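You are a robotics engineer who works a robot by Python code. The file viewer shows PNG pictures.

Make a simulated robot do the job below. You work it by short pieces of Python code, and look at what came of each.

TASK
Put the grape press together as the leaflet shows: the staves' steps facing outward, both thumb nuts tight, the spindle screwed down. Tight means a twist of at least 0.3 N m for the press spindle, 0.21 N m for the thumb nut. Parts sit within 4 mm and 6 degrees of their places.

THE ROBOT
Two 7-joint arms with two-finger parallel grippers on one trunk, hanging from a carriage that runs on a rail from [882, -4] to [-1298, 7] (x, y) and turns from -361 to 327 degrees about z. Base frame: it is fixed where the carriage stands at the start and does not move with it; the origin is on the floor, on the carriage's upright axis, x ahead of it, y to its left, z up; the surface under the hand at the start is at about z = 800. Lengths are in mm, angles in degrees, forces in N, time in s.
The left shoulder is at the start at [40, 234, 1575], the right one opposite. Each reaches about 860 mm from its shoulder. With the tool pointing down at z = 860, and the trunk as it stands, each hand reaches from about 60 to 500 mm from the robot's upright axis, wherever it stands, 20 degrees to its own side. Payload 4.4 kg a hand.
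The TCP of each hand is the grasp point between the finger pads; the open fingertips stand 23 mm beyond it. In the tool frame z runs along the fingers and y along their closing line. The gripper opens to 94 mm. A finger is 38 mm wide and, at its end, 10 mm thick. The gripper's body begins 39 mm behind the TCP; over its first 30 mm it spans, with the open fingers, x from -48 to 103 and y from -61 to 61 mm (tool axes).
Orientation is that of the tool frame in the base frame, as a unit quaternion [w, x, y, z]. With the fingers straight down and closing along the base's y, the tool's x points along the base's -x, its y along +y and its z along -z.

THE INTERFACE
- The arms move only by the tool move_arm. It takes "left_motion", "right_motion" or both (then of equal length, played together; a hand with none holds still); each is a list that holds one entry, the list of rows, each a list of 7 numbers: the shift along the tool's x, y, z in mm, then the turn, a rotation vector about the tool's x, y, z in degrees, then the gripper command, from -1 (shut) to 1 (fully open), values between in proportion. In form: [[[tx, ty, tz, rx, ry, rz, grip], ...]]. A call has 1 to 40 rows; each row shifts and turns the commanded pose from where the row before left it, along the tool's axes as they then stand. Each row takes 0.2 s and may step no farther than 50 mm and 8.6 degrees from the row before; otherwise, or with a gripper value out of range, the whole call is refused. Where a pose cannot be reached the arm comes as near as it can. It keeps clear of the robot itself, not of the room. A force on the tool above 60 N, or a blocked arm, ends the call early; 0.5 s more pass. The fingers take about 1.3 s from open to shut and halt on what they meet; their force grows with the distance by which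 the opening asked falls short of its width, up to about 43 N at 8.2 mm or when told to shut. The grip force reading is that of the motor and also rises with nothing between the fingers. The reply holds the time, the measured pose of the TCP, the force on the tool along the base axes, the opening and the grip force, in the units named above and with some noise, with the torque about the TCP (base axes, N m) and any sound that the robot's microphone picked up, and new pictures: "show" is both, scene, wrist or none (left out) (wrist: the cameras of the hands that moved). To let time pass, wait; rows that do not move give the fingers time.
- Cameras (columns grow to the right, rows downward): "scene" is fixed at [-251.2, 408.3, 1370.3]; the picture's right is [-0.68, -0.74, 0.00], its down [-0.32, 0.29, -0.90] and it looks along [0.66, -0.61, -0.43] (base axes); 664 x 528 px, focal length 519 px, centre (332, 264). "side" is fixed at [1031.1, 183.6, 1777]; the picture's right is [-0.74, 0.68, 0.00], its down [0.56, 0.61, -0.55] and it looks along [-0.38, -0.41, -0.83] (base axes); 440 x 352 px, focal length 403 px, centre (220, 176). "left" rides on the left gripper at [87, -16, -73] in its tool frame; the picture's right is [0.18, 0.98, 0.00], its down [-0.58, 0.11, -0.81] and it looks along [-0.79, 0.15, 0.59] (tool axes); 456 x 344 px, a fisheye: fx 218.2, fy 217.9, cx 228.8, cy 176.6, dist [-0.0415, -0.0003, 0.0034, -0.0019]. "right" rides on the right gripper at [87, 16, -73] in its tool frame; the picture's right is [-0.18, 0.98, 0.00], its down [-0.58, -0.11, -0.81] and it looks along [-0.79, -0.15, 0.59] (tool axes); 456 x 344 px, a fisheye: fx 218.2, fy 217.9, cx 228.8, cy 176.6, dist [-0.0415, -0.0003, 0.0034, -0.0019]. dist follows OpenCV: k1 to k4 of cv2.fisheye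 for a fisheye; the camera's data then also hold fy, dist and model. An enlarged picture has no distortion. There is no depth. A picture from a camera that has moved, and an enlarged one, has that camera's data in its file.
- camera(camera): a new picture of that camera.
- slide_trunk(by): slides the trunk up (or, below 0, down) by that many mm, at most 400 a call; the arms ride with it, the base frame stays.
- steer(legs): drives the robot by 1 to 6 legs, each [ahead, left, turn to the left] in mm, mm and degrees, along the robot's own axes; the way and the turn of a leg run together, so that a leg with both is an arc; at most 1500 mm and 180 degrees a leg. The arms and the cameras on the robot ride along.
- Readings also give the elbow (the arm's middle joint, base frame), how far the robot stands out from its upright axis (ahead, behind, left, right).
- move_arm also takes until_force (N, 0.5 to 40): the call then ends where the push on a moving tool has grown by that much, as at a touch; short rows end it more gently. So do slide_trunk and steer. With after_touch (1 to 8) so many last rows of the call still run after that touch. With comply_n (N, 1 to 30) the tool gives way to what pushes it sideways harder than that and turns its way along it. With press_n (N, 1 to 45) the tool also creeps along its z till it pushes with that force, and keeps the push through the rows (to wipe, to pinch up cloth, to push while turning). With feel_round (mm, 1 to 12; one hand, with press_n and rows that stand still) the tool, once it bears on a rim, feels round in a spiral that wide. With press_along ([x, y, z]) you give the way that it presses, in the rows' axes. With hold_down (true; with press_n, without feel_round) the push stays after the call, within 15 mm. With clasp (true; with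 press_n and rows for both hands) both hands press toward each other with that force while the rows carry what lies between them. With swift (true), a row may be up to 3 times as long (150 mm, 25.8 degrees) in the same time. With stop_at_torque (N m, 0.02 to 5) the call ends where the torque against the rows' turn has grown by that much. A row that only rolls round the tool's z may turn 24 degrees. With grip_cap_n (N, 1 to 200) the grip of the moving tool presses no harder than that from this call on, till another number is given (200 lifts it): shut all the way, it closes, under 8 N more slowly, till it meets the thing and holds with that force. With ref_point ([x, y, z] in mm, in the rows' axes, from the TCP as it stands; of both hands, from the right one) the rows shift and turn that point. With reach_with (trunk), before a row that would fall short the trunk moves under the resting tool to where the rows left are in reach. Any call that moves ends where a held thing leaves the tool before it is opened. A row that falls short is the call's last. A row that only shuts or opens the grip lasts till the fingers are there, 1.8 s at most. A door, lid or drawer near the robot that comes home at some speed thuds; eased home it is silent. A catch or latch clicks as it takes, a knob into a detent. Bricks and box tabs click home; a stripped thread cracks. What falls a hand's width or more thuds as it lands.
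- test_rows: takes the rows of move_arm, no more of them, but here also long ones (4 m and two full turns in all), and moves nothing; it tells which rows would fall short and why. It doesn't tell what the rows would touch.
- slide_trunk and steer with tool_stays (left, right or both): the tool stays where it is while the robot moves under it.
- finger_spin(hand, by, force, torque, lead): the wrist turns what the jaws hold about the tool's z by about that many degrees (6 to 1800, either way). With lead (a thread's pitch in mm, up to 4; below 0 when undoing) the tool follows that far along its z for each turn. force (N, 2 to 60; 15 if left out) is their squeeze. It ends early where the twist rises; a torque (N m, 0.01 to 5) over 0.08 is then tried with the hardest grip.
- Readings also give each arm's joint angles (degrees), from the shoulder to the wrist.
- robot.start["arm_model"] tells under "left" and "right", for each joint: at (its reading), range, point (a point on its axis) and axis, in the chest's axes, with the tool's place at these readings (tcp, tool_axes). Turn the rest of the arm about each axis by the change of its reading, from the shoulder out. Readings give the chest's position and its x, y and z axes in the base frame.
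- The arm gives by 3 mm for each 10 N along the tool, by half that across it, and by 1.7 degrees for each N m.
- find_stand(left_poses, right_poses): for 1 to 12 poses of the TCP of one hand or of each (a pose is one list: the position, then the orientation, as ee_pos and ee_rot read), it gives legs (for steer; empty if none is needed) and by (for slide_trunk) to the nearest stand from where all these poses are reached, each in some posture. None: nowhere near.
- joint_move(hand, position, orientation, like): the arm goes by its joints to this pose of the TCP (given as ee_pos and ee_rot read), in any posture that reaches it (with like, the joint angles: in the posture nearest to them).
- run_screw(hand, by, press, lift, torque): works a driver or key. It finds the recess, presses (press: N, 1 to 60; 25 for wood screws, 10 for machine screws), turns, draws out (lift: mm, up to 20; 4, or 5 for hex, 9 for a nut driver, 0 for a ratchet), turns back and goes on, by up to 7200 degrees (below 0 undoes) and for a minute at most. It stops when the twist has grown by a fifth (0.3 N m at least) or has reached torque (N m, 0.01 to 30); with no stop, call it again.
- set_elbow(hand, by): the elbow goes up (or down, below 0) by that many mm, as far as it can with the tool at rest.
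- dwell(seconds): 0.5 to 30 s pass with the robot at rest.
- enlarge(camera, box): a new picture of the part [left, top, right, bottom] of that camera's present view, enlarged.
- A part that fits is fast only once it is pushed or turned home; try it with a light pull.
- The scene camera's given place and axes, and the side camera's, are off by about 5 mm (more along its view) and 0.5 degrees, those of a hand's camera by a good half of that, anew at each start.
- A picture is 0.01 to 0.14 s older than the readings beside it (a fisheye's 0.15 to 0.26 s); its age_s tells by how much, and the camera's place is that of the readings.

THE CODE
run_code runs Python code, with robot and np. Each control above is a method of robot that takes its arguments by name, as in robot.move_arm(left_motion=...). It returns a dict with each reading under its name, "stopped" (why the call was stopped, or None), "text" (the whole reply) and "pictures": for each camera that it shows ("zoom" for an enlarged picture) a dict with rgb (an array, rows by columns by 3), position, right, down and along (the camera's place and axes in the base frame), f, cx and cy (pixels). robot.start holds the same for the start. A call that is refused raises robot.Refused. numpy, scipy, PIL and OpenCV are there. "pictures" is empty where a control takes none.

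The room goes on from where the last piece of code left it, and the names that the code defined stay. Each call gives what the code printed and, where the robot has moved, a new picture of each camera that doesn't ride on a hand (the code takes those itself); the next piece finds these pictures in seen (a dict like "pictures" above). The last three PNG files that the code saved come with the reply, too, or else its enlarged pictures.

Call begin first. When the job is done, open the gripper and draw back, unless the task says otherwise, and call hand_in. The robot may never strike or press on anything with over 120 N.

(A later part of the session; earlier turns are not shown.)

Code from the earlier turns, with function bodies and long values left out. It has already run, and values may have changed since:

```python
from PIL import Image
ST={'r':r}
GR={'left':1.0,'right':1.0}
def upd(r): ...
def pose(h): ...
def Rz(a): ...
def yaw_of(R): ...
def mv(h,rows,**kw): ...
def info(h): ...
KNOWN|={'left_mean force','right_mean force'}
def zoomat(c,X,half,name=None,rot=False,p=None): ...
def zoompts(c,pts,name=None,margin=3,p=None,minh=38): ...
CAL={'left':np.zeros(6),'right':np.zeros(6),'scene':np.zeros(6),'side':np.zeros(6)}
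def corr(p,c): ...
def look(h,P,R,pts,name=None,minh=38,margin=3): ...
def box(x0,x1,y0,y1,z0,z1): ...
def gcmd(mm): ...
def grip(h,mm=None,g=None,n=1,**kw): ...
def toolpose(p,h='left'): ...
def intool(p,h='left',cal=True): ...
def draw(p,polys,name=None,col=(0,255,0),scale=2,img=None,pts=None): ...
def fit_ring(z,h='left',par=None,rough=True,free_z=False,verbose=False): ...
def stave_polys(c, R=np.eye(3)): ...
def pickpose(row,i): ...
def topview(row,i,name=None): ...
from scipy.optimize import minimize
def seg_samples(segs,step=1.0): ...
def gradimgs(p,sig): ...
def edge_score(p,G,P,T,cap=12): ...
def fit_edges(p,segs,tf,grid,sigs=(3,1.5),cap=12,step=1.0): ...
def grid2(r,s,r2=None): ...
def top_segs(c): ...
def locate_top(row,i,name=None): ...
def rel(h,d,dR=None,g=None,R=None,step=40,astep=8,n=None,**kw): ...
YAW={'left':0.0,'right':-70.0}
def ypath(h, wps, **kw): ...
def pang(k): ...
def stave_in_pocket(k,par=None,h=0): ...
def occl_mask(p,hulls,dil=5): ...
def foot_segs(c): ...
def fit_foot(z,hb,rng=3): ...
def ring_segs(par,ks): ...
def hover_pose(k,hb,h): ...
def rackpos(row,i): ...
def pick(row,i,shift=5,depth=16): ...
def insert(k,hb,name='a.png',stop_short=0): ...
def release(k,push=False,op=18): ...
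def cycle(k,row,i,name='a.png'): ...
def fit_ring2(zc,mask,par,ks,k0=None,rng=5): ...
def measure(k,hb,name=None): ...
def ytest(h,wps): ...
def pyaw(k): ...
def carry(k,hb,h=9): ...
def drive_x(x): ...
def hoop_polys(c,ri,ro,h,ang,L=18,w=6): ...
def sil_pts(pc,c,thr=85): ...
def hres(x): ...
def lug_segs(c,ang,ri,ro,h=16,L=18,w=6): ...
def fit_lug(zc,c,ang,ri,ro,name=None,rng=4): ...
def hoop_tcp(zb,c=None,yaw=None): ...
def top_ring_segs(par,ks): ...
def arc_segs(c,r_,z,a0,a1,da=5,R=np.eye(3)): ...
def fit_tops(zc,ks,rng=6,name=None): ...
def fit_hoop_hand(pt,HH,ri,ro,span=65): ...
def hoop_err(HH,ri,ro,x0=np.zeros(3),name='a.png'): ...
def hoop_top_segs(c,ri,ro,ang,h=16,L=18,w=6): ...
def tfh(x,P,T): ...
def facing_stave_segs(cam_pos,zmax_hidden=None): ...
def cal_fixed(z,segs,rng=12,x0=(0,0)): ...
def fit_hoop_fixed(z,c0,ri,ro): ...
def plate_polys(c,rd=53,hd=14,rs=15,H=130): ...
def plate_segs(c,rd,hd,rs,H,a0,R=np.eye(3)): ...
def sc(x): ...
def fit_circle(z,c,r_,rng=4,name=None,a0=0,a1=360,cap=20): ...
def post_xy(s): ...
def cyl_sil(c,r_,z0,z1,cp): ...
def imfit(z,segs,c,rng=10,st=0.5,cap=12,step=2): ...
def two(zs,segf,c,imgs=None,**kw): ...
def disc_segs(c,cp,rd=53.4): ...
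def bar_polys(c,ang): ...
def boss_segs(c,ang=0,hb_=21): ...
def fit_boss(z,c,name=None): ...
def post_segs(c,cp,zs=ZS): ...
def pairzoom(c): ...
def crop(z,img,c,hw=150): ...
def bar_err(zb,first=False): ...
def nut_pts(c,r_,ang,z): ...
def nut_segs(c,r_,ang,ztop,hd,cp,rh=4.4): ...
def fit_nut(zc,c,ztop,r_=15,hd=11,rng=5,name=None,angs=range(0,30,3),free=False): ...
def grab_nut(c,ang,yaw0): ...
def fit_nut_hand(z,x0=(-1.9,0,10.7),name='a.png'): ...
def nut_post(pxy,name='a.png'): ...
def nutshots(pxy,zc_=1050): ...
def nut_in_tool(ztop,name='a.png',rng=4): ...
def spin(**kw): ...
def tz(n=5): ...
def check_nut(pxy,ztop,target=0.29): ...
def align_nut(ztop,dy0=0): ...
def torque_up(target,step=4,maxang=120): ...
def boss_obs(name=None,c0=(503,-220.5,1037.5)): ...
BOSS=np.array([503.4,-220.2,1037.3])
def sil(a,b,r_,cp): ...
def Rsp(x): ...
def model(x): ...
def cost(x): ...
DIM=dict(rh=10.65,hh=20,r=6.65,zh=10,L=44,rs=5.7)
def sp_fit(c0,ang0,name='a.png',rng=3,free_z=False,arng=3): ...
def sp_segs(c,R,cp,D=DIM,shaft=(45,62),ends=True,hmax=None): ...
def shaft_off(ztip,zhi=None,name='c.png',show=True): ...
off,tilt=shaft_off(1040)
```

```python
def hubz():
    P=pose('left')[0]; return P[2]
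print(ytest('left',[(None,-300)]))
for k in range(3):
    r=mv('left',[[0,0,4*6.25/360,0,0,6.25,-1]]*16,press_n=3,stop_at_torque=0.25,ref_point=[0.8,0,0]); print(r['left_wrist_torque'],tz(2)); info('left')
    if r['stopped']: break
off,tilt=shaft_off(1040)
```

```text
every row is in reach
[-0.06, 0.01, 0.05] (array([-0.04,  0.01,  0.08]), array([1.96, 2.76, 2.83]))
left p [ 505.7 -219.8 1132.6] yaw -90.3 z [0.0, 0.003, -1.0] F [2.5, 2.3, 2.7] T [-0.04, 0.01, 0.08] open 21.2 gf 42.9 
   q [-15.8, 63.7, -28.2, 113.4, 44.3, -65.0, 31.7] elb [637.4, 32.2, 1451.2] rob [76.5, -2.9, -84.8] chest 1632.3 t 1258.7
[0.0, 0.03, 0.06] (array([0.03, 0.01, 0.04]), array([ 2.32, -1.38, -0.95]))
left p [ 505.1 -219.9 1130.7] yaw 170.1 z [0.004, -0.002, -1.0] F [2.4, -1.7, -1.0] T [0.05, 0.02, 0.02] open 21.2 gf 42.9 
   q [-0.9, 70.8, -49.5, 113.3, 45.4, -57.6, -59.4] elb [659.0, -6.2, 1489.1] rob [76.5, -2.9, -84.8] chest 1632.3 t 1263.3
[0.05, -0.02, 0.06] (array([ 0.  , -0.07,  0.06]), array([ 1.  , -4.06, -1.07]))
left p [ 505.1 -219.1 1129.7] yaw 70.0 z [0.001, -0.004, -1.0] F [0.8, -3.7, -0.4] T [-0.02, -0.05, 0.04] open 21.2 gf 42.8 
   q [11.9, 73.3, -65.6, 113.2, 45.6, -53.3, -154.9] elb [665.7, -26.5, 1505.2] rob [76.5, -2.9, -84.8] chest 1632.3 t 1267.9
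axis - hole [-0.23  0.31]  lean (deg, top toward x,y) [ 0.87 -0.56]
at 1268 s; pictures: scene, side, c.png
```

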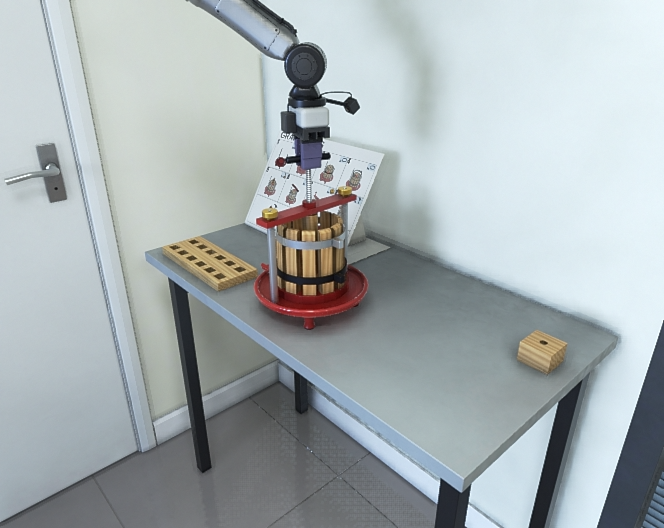

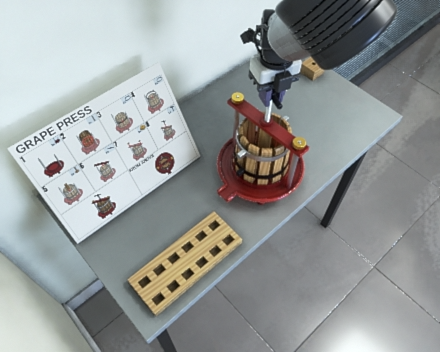

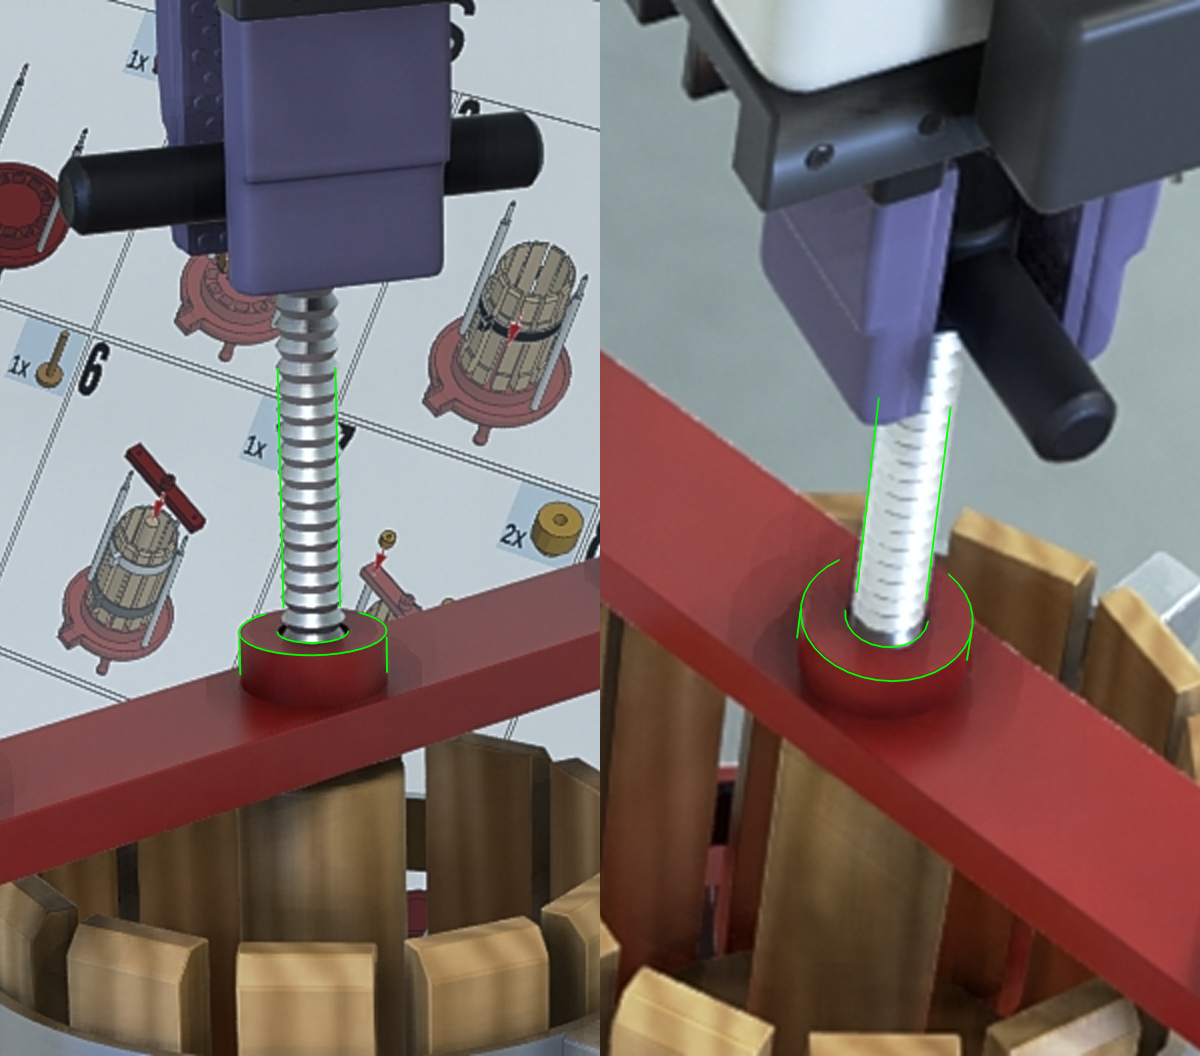

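```python
YAW['left']=-290
r=mv('left',[[0,0,-0.5,0,0,0,-1]]*6,until_force=5); print(tz(2)); info('left')
```

```text
STOPPED: stopped in row 6 (left hand): the force on the tool changed by as much as was asked; the commanded pose now lies on the row's line, as far along as the tool got
(array([ 0.04, -0.04,  0.04]), array([ 1.42, -4.76, -3.3 ]))
left p [ 505.  -219.  1129.7] yaw 70.0 z [0.001, -0.004, -1.0] F [1.5, -5.2, -2.9] T [0.06, -0.05, 0.05] open 21.2 gf 43.1 
   q [11.9, 73.4, -65.6, 113.2, 45.5, -53.3, -154.9] elb [665.7, -26.5, 1505.2] rob [76.5, -2.9, -84.8] chest 1632.3 t 1270.7
at 1271 s; pictures: scene, side
```

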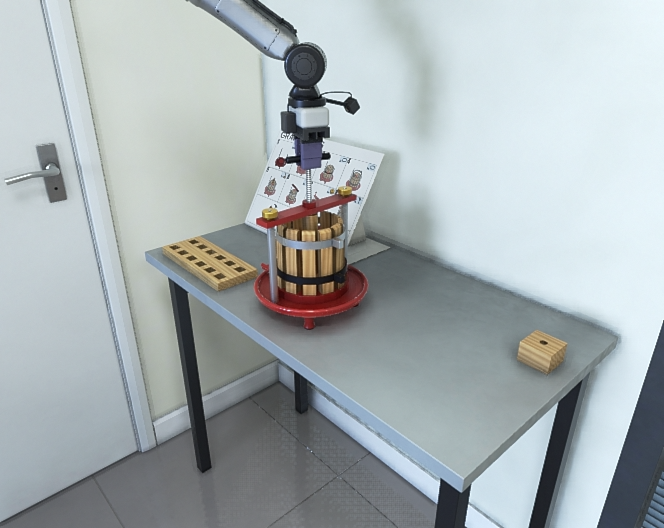

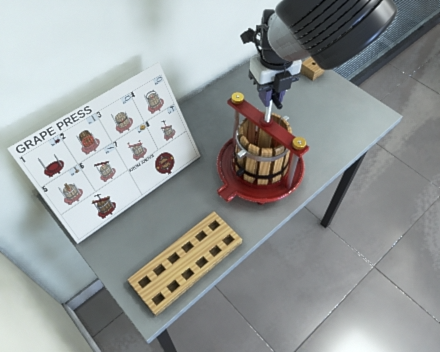

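```python
def sp_fit(c0,ang0,name='a.png',rng=3,arng=3):
    c0=np.array(c0,float); P=pose('left')[0]
    R0=Rz(ang0); pts=np.array([c0+R0@[s*48,t*12,-10] for s in(1,-1) for t in (1,-1)]+[c0+[0,0,-25]])
    z=zoompts('left',pts,margin=6); zc=corr(z,CAL['left']); Pc,Rc=toolpose(z)
    Pp,T=seg_samples(sp_segs(c0,R0,zc['position'],DIM,shaft=None),1.5); u=zc['position']-c0; u=u/u[2]
    def tf(x):
        Rr=Rz(x[2]); return (Pp-c0)@Rr.T+c0+[x[0],x[1],0]+u*x[3],T@Rr.T
    G=[g.astype(np.float32) for g in gradimgs(zc,3)]
    grid=[(a,b,w,dz) for a,b in grid2(rng,1.0) for w in np.arange(-arng,arng+.1,1.5) for dz in(-3,-1.5,0,1.5,3)]
    sc=np.array([edge_score(zc,G,*tf(g),12) for g in grid]); best=None
    G1=[g.astype(np.float32) for g in gradimgs(zc,1.2)]
    for i in np.argsort(-sc)[:3]:
        x=np.array(grid[i],float)
        for GG in(G,G1):
            o=minimize(lambda x:-edge_score(zc,GG,*tf(x),12),x,method='Nelder-Mead',options=dict(initial_simplex=np.vstack([x,x+0.4*np.eye(4)]),xatol=.02,fatol=2e-3)); x=o.x
        if best is None or o.fun<best.fun: best=o
    x=best.x; c=c0+[x[0],x[1],0]+u*x[3]; ang=ang0+x[2]
    draw(zc,[np.array(s) for s in sp_segs(c,Rz(ang),zc['position'],DIM,shaft=None)],name)
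    t=Rc.T@(c-Pc); da=(ang-yaw_of(Rc)+90)%180-90
    print('hub',c,'ang %.1f'%ang,'in tool',t,'dyaw %.1f s %.1f'%(da,-best.fun)); return t,da,c,ang
def release_back(by=180):
    P=pose('left')[0]; grip('left',46); upd(robot.dwell(seconds=0.5))
    ypath('left',[([BOSS[0],BOSS[1],HZ+33],None)],step=12)
    ypath('left',[([BOSS[0],BOSS[1],HZ+33],YAW['left']+by)]); upd(robot.dwell(seconds=0.6))
HZ=1129.7+3.5
release_back(); info('left')
t,da,c,ang=sp_fit([BOSS[0],BOSS[1],HZ],YAW['left'],arng=6)
zs=zoomat('scene',[503,-220,1100],100,'b.png')
```

```text
left p [ 504.1 -220.1 1166.9] yaw -110.0 z [-0.002, -0.001, -1.0] F [1.1, 1.0, -0.3] T [-0.02, 0.03, -0.01] open 46.1 gf 0.0 
   q [-5.5, 73.8, -42.1, 119.0, 47.8, -60.7, 20.9] elb [665.8, 2.6, 1507.1] rob [76.5, -2.9, -84.8] chest 1632.3 t 1279.8
hub [ 503.69 -219.45 1135.01] ang -109.9 in tool [ 0.43  1.28 33.07] dyaw -0.0 s 11.7
at 1280 s; pictures: scene, side, a.png, b.png
```

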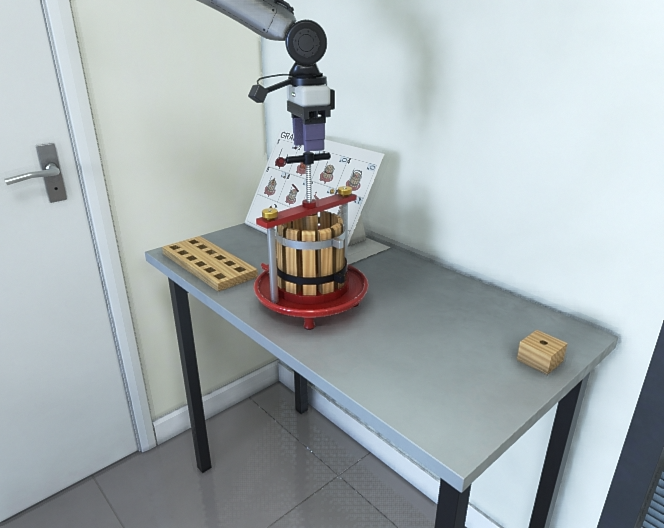

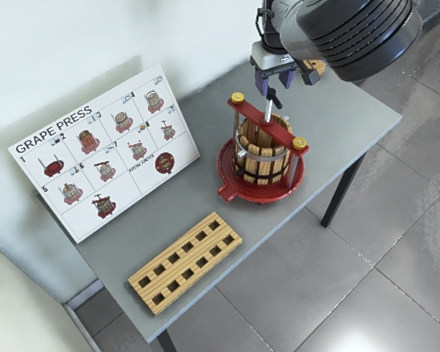

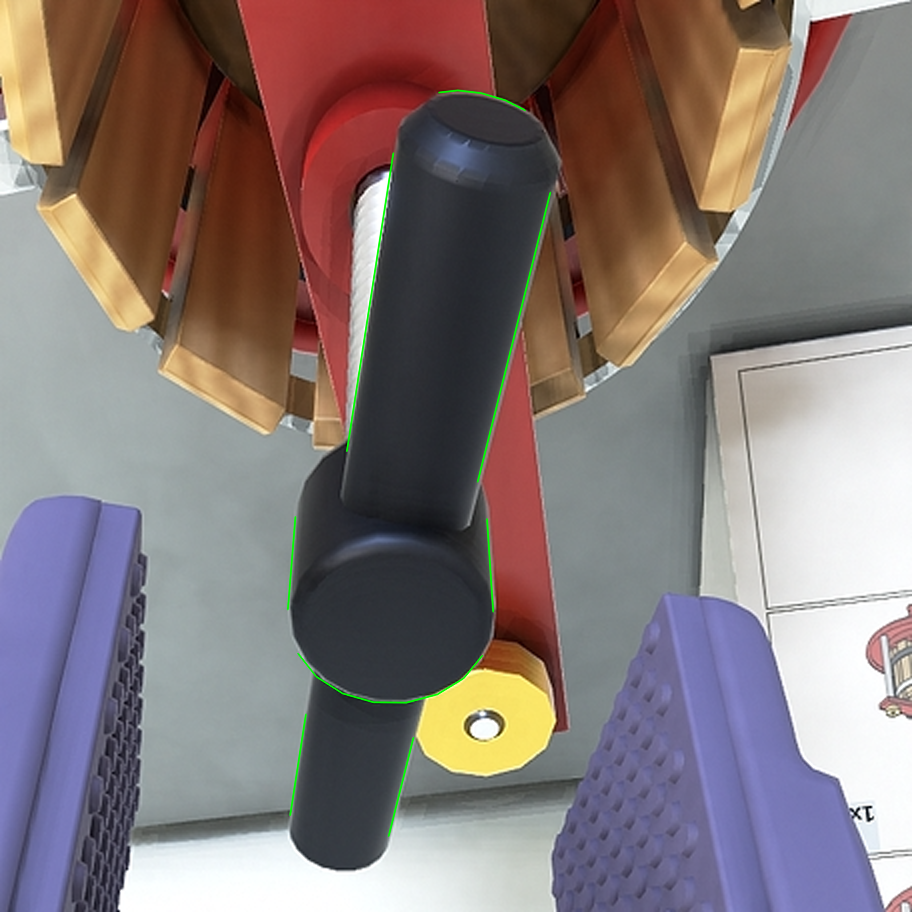

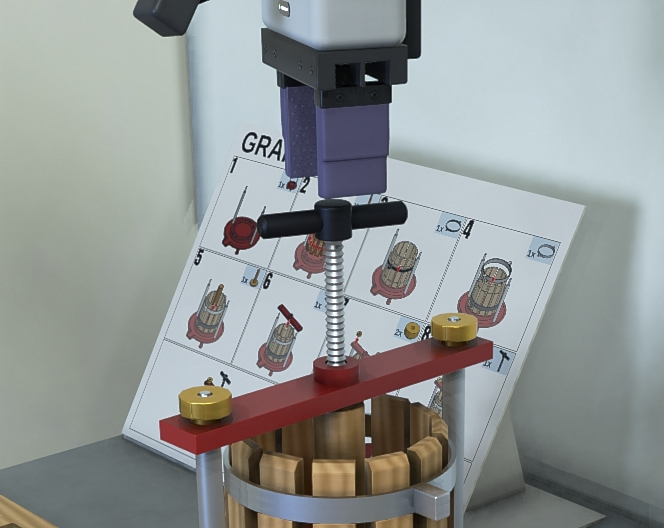

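```python
HZ=1134.3
def regrip():
    t,da,c,ang=sp_fit([BOSS[0],BOSS[1],HZ],YAW['left'],arng=6)
    assert np.hypot(*t[:2])<5 and abs(da)<8 and abs(c[2]-HZ)<4
    dz=pose('left')[0][2]-(HZ-4); dz=(dz+t[2]+4)/2
    r=mv('left',[[t[0]/4,t[1]/4,dz/4,0,0,-da/4,GR['left']]]*4,until_force=5); assert not r['stopped']; YAW['left']+=da; upd(robot.dwell(seconds=0.5))
    t,da,c,ang=sp_fit([BOSS[0],BOSS[1],HZ],YAW['left'],arng=3)
    if np.hypot(*t[:2])>0.8 and np.hypot(*t[:2])<4: mv('left',[[t[0]*0.7,t[1]*0.8,0,0,0,0,GR['left']]]); upd(robot.dwell(seconds=0.5))
    grip('left',g=-1); T,F=tz(2); print('gripped',T,F,ST['r']['left_opening'])
def turn(by,step=6,stop=0.25):
    global HZ
    n=int(np.ceil(by/step)); s=by/n; y0=yaw_of(pose('left')[1])
    r=mv('left',[[0,0,4*s/360,0,0,s,-1]]*n,stop_at_torque=stop); T=r['left_wrist_torque']
    ex='\n'.join(l for l in r['text'].split('\n') if l.split(':')[0] not in KNOWN)
    d=(y0-yaw_of(pose('left')[1])+20)%360-20; YAW['left']-=d; HZ-=4*d/360
    print('turned %.1f T'%d,T,'rest',*tz(2),'HZ %.1f'%HZ,ex); return r
regrip(); r=turn(180); info('left')
```

```text
hub [ 503.62 -220.39 1133.2 ] ang -110.0 in tool [-0.47  1.54 34.89] dyaw -0.1 s 11.8
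hub [ 502.52 -220.86 1131.28] ang -109.8 in tool [-0.81  0.33 -1.89] dyaw 0.2 s 11.8
gripped [ 0.01 -0.03  0.01] [ 1.12 -0.49 -0.07] 21.1
turned 180.3 T [0.05, -0.17, 0.07] rest [ 0.1  -0.15  0.04] [-0.46  4.19  3.77] HZ 1132.3 
left p [ 506.2 -218.5 1127.1] yaw 69.8 z [0.002, 0.001, -1.0] F [-0.2, 4.3, 4.3] T [0.09, -0.14, 0.05] open 21.1 gf 42.6 
   q [17.4, 73.6, -72.3, 112.6, 45.9, -52.1, -153.9] elb [665.0, -35.7, 1506.0] rob [76.5, -2.9, -84.8] chest 1632.3 t 1292.8
at 1293 s; pictures: scene, side, a.png
```

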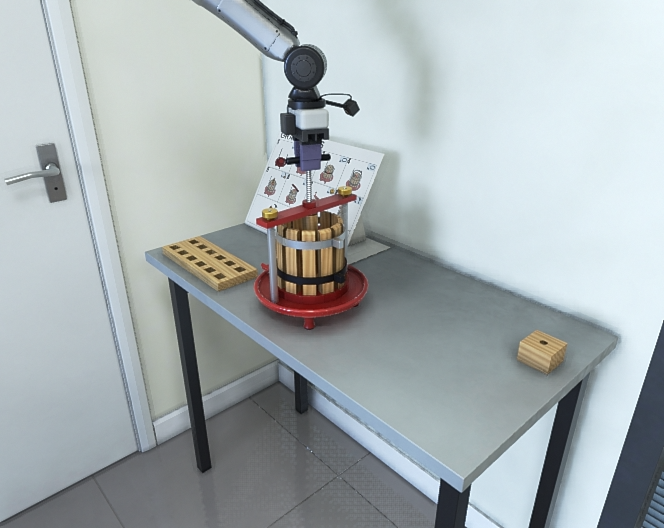

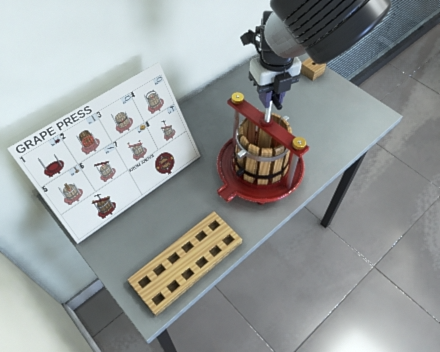

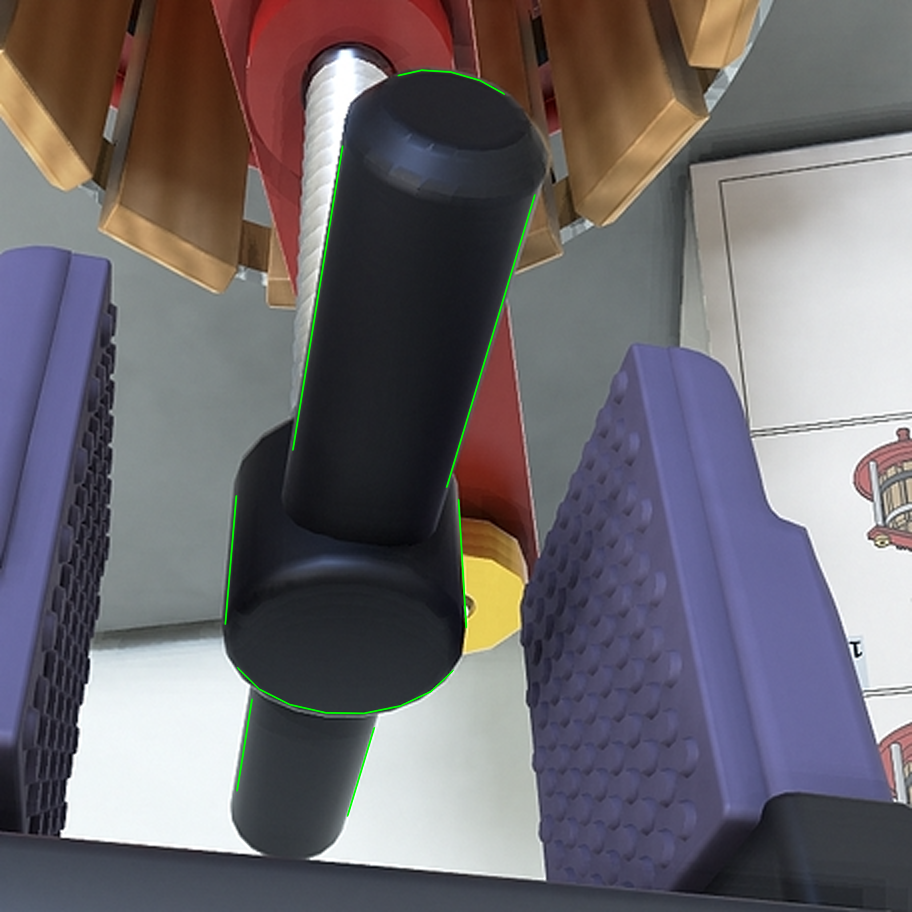

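```python
for k in range(4):
    release_back(); regrip(); r=turn(YAW['left']+290)
    if r['stopped']: break
info('left'); zoomat('scene',[503,-220,1030],50,'b.png'); zoomat('side',[503,-220,1030],50,'c.png')
```

```text
hub [ 502.3  -221.07 1131.02] ang -110.1 in tool [ 1.82  1.36 33.56] dyaw -0.1 s 11.8
hub [ 503.3  -221.64 1130.85] ang -109.8 in tool [ 1.19  0.94 -2.66] dyaw 0.2 s 11.8
gripped [ 0.01  0.04 -0.01] [-2.14  0.75  0.54] 21.1
turned 180.0 T [-0.04, 0.01, 0.07] rest [-0.09  0.03  0.05] [0.5  4.04 1.58] HZ 1130.3 
hub [ 503.71 -219.48 1129.26] ang -110.2 in tool [-0.59  2.02 33.5 ] dyaw 0.3 s 11.6
hub [ 503.46 -220.07 1129.55] ang -109.7 in tool [-0.75  1.06 -4.33] dyaw 0.4 s 11.8
gripped [-0.02 -0.05 -0.03] [0.51 0.38 0.13] 21.0
turned 180.3 T [-0.08, -0.05, 0.07] rest [-0.05 -0.02  0.06] [-1.38  3.67  0.61] HZ 1128.3 
hub [ 504.49 -221.   1128.29] ang -110.1 in tool [ 2.69  1.69 31.09] dyaw 0.6 s 11.8
hub [ 503.51 -220.26 1128.2 ] ang -109.7 in tool [-1.19 -0.12 -3.54] dyaw 0.5 s 11.9
gripped [ 0.02 -0.01 -0.02] [ 0.36  0.09 -0.08] 21.4
turned 180.3 T [0.03, 0.02, 0.04] rest [0.01 0.03 0.06] [1.11 2.29 0.23] HZ 1126.3 
hub [ 504.51 -222.55 1124.11] ang -110.3 in tool [-2.59 -0.4  36.1 ] dyaw 0.1 s 11.8
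hub [ 504.64 -219.78 1125.76] ang -109.9 in tool [ 0.44  1.03 -4.28] dyaw 0.5 s 11.8
gripped [-0.01  0.04  0.03] [-1.08  0.28 -0.12] 21.3
turned 180.0 T [0.13, 0.22, 0.03] rest [0.14 0.23 0.05] [0.71 3.83 3.87] HZ 1124.3 
left p [ 505.2 -218.6 1119.3] yaw 69.6 z [-0.002, -0.001, -1.0] F [0.0, 4.1, 4.9] T [0.16, 0.21, 0.05] open 21.3 gf 42.9 
   q [35.6, 73.0, -94.9, 110.9, 45.0, -46.6, -148.3] elb [664.3, -64.7, 1520.2] rob [76.5, -2.9, -84.8] chest 1633.9 t 1378.7
at 1379 s; pictures: scene, side, a.png, b.png, c.png
```

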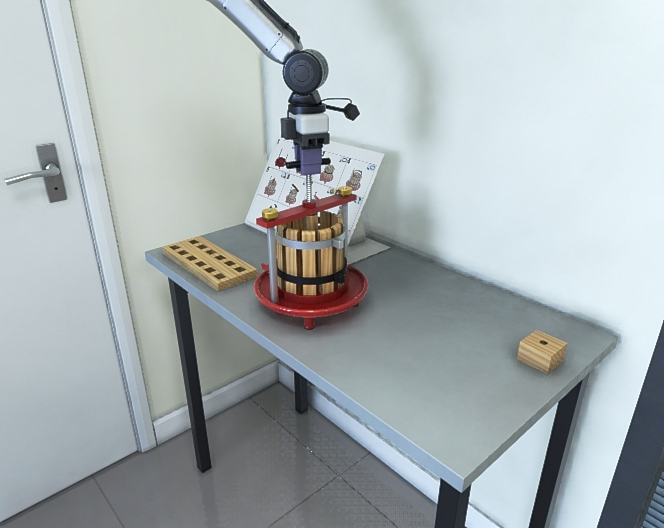

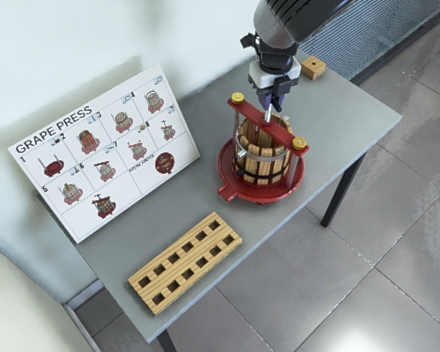

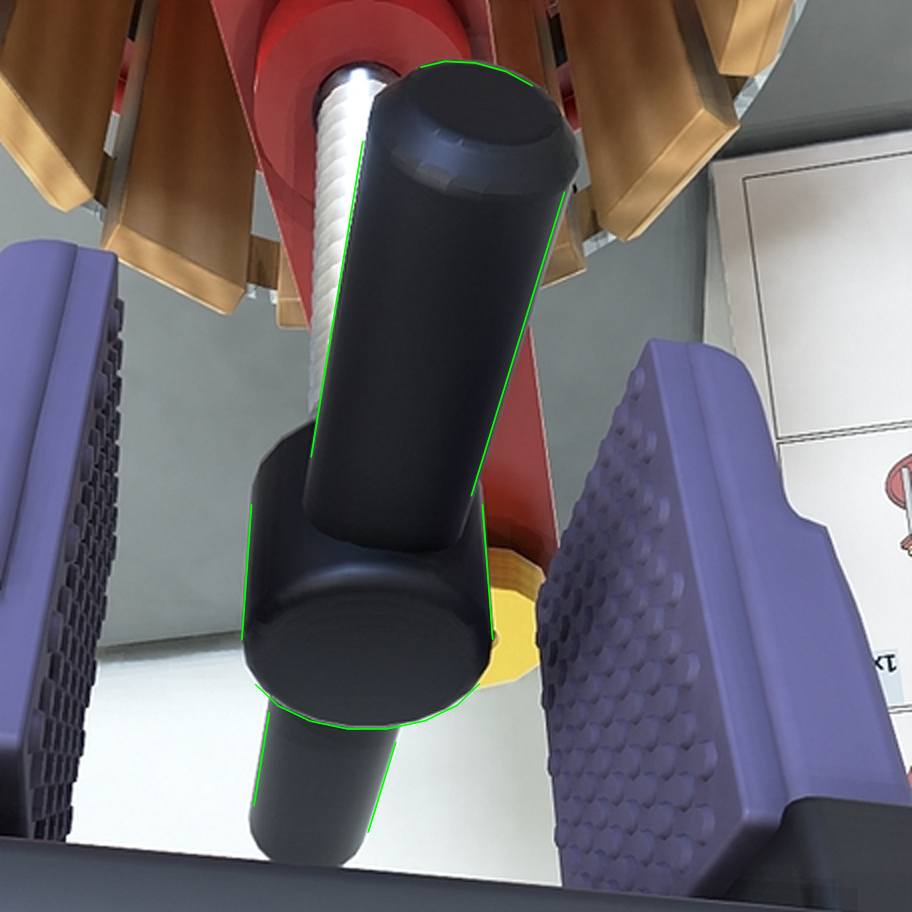

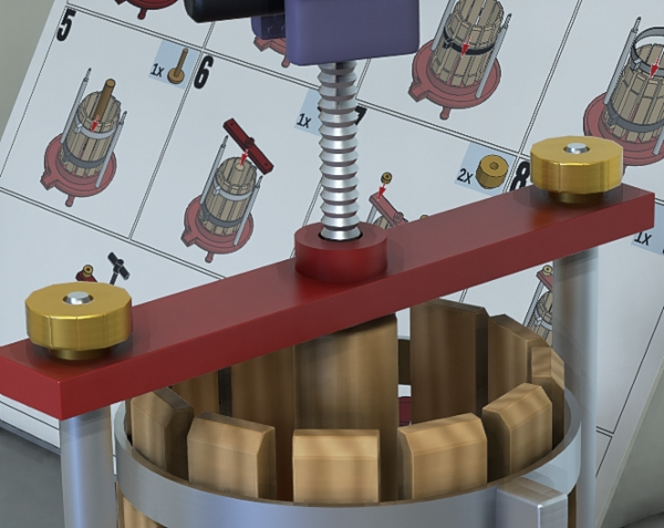

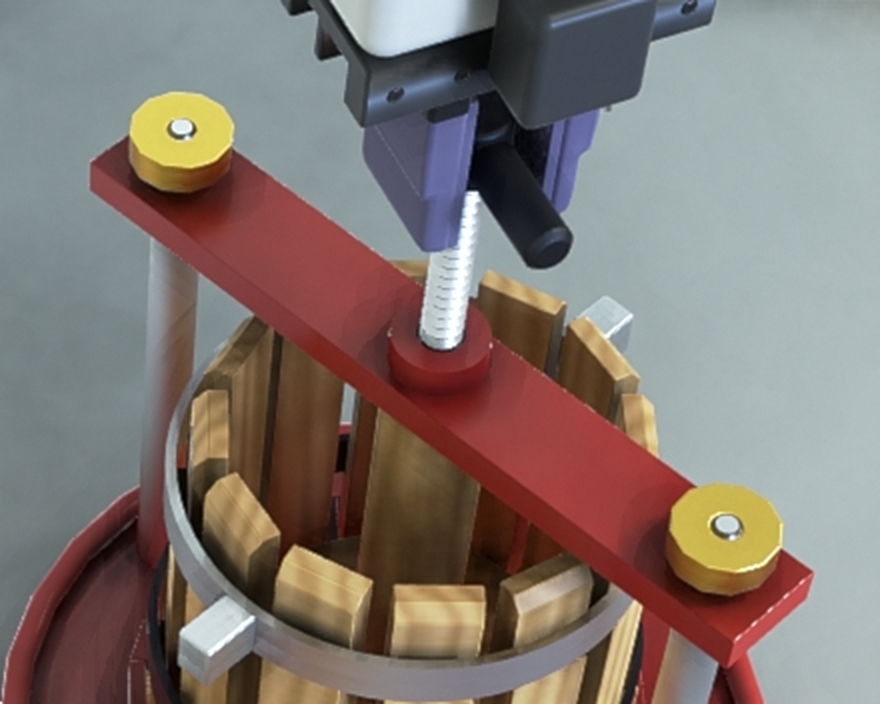

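```python
for k in range(4):
    release_back()
    if k==0:
        r=upd(robot.set_elbow(hand='left',by=-60)); info('left'); upd(robot.dwell(seconds=0.5))
    regrip(); r=turn(YAW['left']+290,step=4.6,stop=0.2)
    if r['stopped']: break
info('left'); zoomat('scene',[503,-220,1030],50,'b.png'); zoomat('side',[503,-220,1030],50,'c.png')
```

```text
left p [ 504.8 -220.5 1154.5] yaw -109.8 z [-0.001, 0.004, -1.0] F [0.0, -0.6, -0.2] T [0.02, 0.01, 0.0] open 46.2 gf 0.0 
   q [-17.3, 65.6, -25.6, 116.7, 46.0, -66.6, 13.0] elb [645.2, 34.2, 1463.9] rob [76.5, -2.9, -84.8] chest 1634.4 t 1390.2
hub [ 504.42 -220.4  1123.61] ang -110.3 in tool [ 0.29  0.55 31.69] dyaw -0.4 s 11.7
hub [ 504.88 -222.15 1122.82] ang -109.7 in tool [-0.61  1.18 -1.28] dyaw 0.7 s 11.8
gripped [-0.01  0.01  0.04] [0.15 0.22 0.33] 20.9
turned 179.5 T [-0.08, 0.04, 0.05] rest [-0.09  0.04  0.05] [1.32 4.41 0.01] HZ 1122.3 
hub [ 503.66 -221.3  1121.98] ang -109.8 in tool [ 1.2  -0.26 31.91] dyaw 0.6 s 11.7
hub [ 504.04 -221.61 1120.25] ang -109.2 in tool [-0.63  0.66 -2.24] dyaw 0.7 s 11.8
gripped [ 0.01  0.02 -0.01] [-0.27 -0.23  0.21] 20.7
STOPPED: stopped in row 11 (left hand): the torque grew by the amount asked; the commanded pose is now the measured one
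turned 41.3 T [-0.04, 0.0, -0.21] rest [ 0.01 -0.01 -0.21] [-0.21 -0.24  0.18] HZ 1121.8 stopped in row 11 (left hand): the torque grew by the amount asked; the commanded pose is now the measured one
left p [ 502.8 -220.5 1117.2] yaw -150.8 z [0.001, -0.002, -1.0] F [0.6, -0.1, 0.6] T [0.0, 0.01, -0.21] open 20.7 gf 42.9 
   q [-2.3, 68.2, -48.0, 110.7, 44.4, -57.4, -21.9] elb [651.1, -0.1, 1473.0] rob [76.5, -2.9, -84.8] chest 1634.4 t 1425.0
at 1425 s; pictures: scene, side, a.png, b.png, c.png
```

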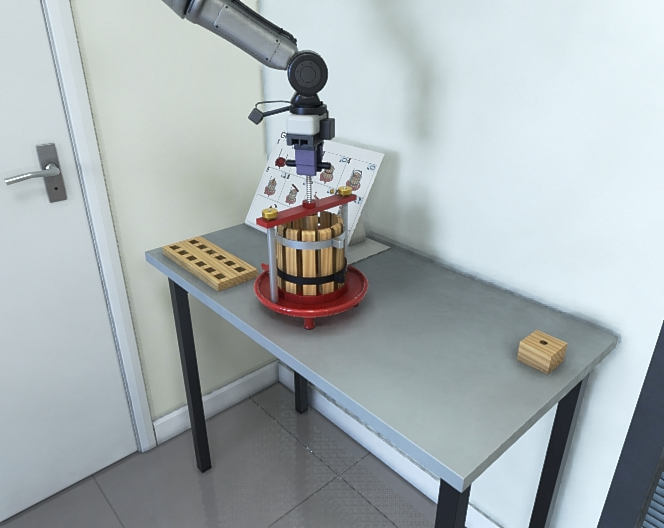

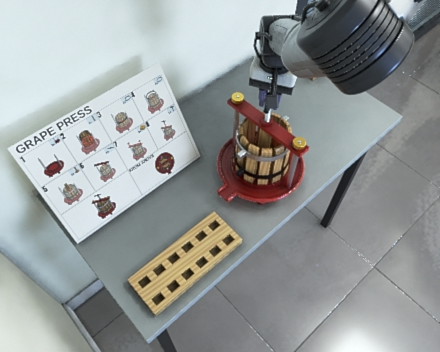

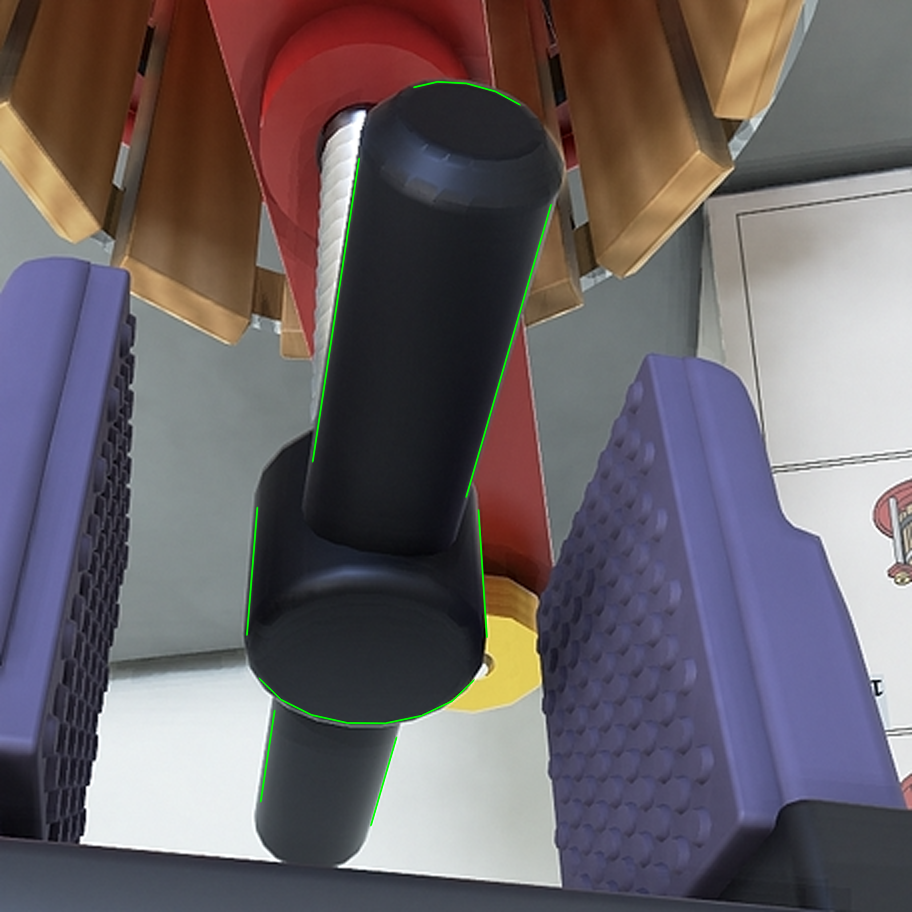

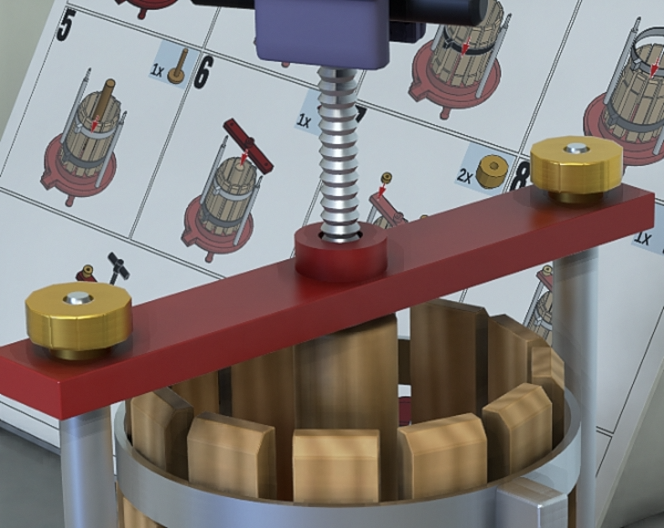

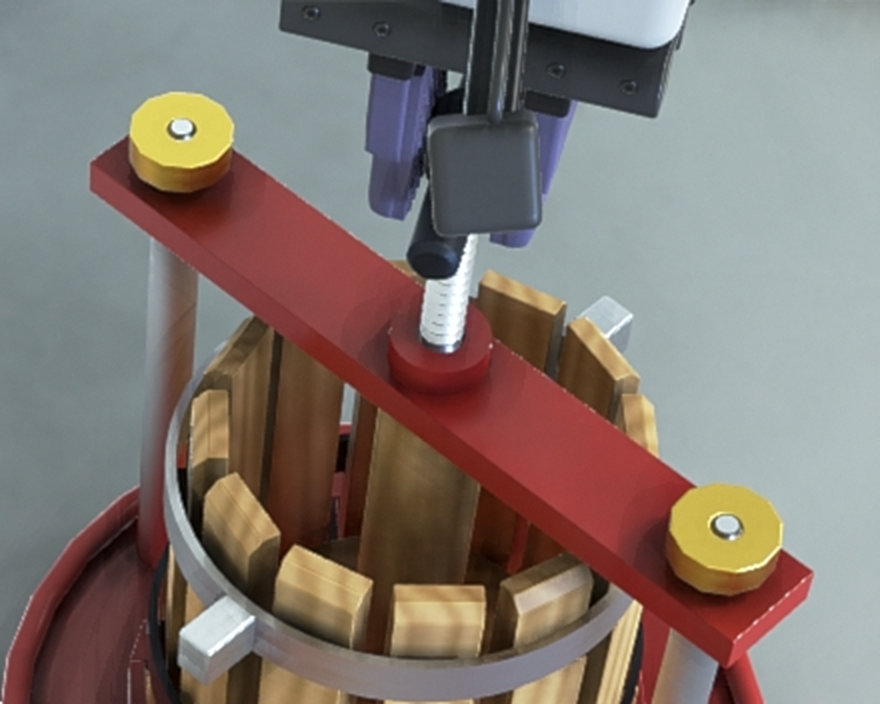

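```python
y0=yaw_of(pose('left')[1])
for k in range(12):
    r=mv('left',[[0,0,0.02,0,0,2,-1]]*2); T=r['left_wrist_torque']; ex='\n'.join(l for l in r['text'].split('\n') if l.split(':')[0] not in KNOWN); y=yaw_of(pose('left')[1])
    seq=[upd(robot.dwell(seconds=0.5))['left_wrist_torque'][2] for i in range(2)]
    print('%.1f'%(y0-y),T,seq,ST['r']['left_mean force'],ST['r']['left_opening'],ex)
    if T[2]>=0.45 or ex: break
YAW['left']=yaw_of(pose('left')[1])
t,da,c,ang=sp_fit([BOSS[0],BOSS[1],HZ],YAW['left']+2,arng=6)
```

```text
2.7 [0.03, 0.03, 0.26] [0.22, 0.27] [1.1, -0.51, -6.74] 21.2 
6.9 [-0.01, 0.01, 0.28] [0.23, 0.25] [0.87, -0.37, -6.15] 20.9 
10.8 [-0.02, -0.02, 0.28] [0.31, 0.29] [-1.59, 1.82, -5.54] 20.9 
14.6 [0.01, -0.02, 0.39] [0.35, 0.38] [0.6, -0.4, -6.13] 20.9 
18.6 [0.01, -0.03, 0.45] [0.41, 0.47] [-1.12, 1.38, -5.88] 20.9 
hub [ 503.01 -221.12 1120.02] ang -160.2 in tool [ 1.    0.25 -2.36] dyaw 9.4 s 10.4
at 1434 s; pictures: scene, side, a.png
```

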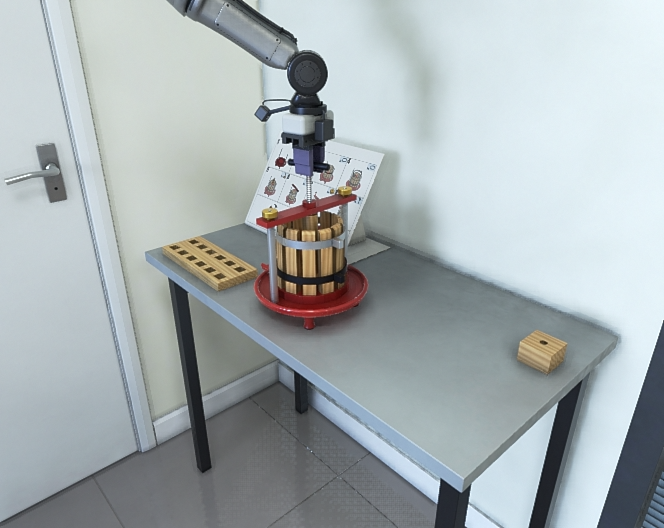

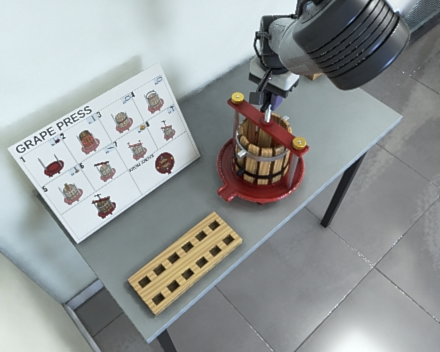

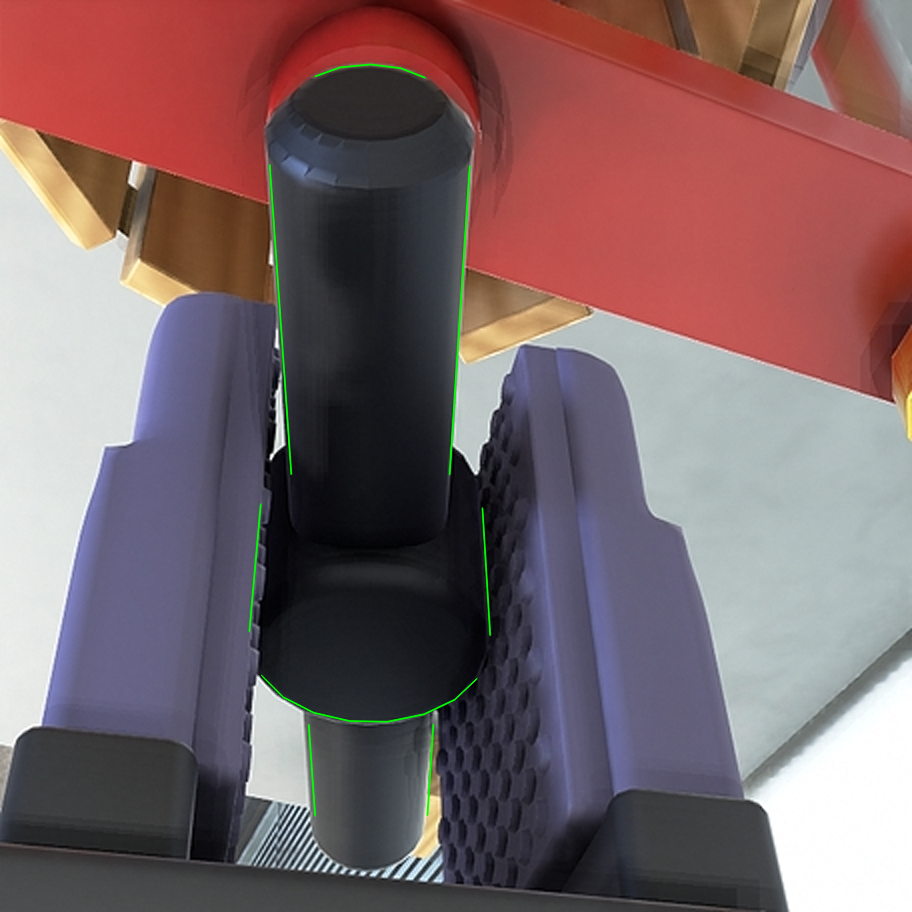

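```python
print([upd(robot.dwell(seconds=0.5))['left_wrist_torque'][2] for i in range(8)])
grip('left',52); print(tz(3))
ypath('left',[([BOSS[0],BOSS[1],1165],None)],step=10); upd(robot.dwell(seconds=0.6)); info('left')
t,da,c,ang=sp_fit([BOSS[0],BOSS[1],1121],-160,arng=4.5)
zoomat('scene',[503,-220,1040],110,'b.png')
```

```text
[0.44, 0.42, 0.43, 0.4, 0.41, 0.42, 0.44, 0.38]
(array([-0.02, -0.  ,  0.  ]), array([-0.14,  0.03, -0.07]))
left p [ 502.4 -219.7 1161.6] yaw -169.6 z [0.004, -0.004, -1.0] F [0.2, -0.2, 0.3] T [0.0, 0.03, 0.02] open 51.9 gf 0.0 
   q [0.6, 74.4, -50.1, 118.2, 46.6, -58.7, -36.5] elb [668.1, -7.7, 1511.4] rob [76.5, -2.9, -84.8] chest 1634.4 t 1444.3
hub [ 502.3  -220.78 1119.53] ang -160.5 in tool [ 1.28  0.14 42.34] dyaw 9.1 s 11.5
at 1444 s; pictures: scene, side, a.png, b.png
```

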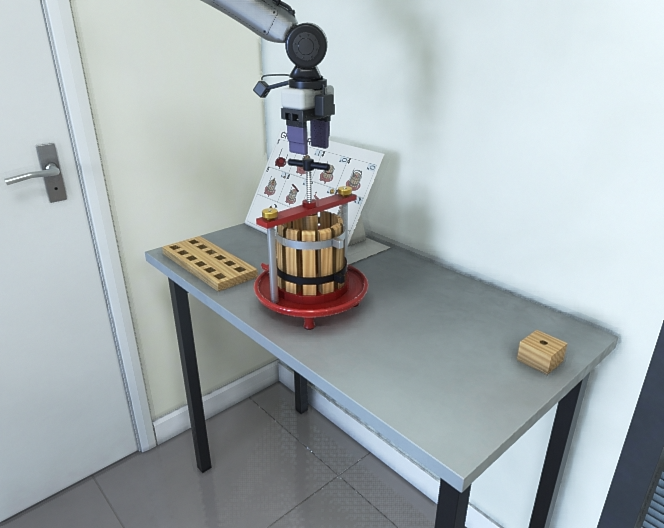

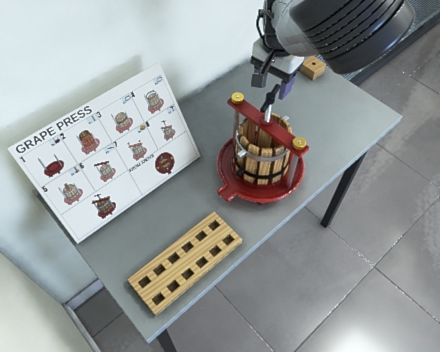

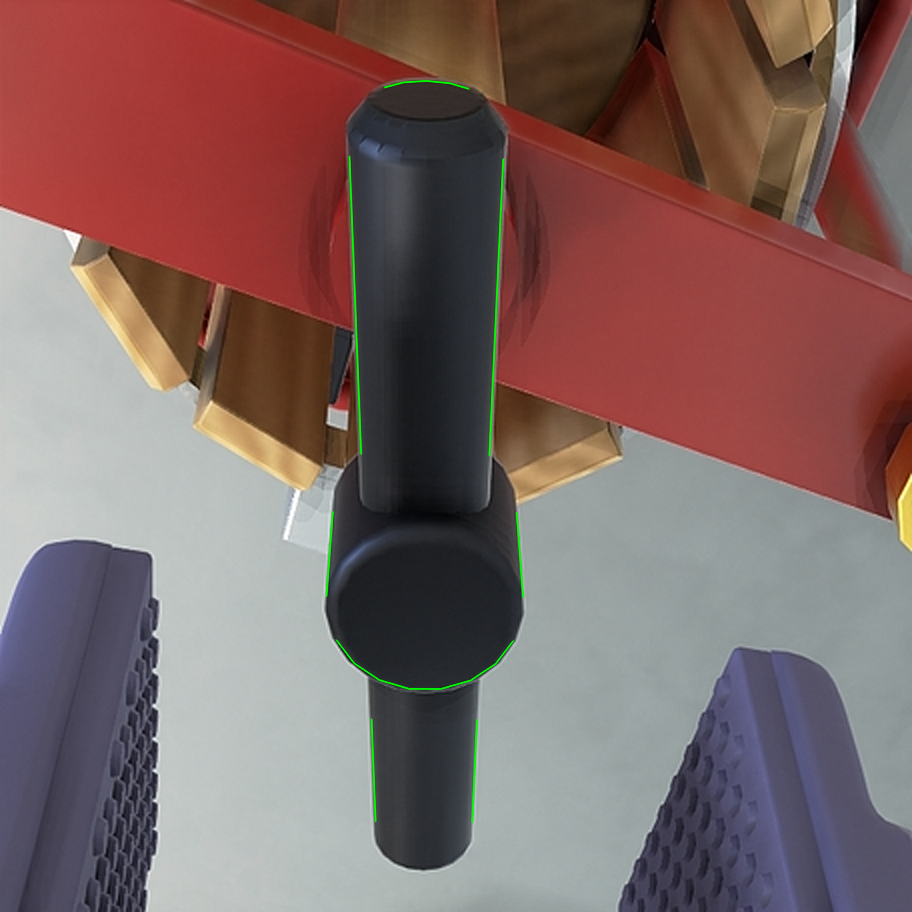

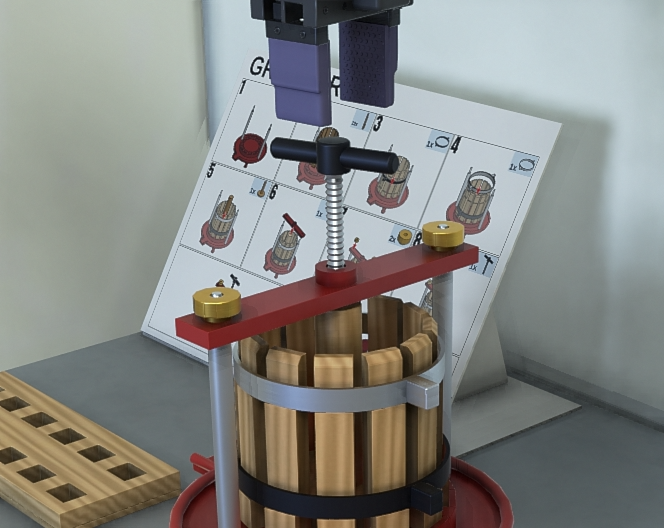

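```python
GR['left']=gcmd(44)
print(ytest('left',[([500.3,-120.3,1165],-83.2),([500.3,-120.3,1054],None)]))
ypath('left',[([500.3,-150,1168],-120),([500.3,-120.3,1165],-83.2)],step=20)
ypath('left',[([500.3,-120.3,1075],None)],step=15,until_force=6); upd(robot.dwell(seconds=0.6)); info('left')
t,x=nut_in_tool(1042.3)
r=mv('left',[[t[0]/3,t[1]/3,(t[2]-11.8)/3,0,0,0,GR['left']]]*3,until_force=5); upd(robot.dwell(seconds=0.6))
x=align_nut(1042.3); info('left'); zoomat('scene',[503,-170,1080],110,'b.png')
```

```text
every row is in reach
left p [ 498.1 -119.6 1073.8] yaw -83.2 z [-0.001, -0.001, -1.0] F [0.2, -0.1, 0.6] T [-0.03, 0.01, -0.03] open 44.1 gf 0.2 
   q [-18.7, 68.3, -46.2, 110.6, 30.9, -47.1, 53.3] elb [648.5, 40.4, 1478.3] rob [76.5, -2.9, -84.8] chest 1634.4 t 1451.9
nut [ 500.73 -121.95   21.27] 18.984257579127725
nut in tool [ 0.29  3.63 32.05]
nut [ 499.42 -118.98   12.69] 13.183525872189545
nut in tool [ 2.01  0.29 10.82]
nut [ 499.57 -120.45   22.54] 18.599999769158064
nut in tool [-0.9  -0.55 13.3 ]
left p [ 502.6 -118.6 1054.8] yaw -92.1 z [-0.0, -0.003, -1.0] F [0.0, -0.6, 0.8] T [-0.01, 0.0, 0.0] open 44.1 gf 0.0 
   q [-16.4, 66.7, -49.2, 106.7, 30.8, -45.0, 43.7] elb [643.8, 39.6, 1468.1] rob [76.5, -2.9, -84.8] chest 1634.4 t 1455.1
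at 1455 s; pictures: scene, side, a.png, b.png
```

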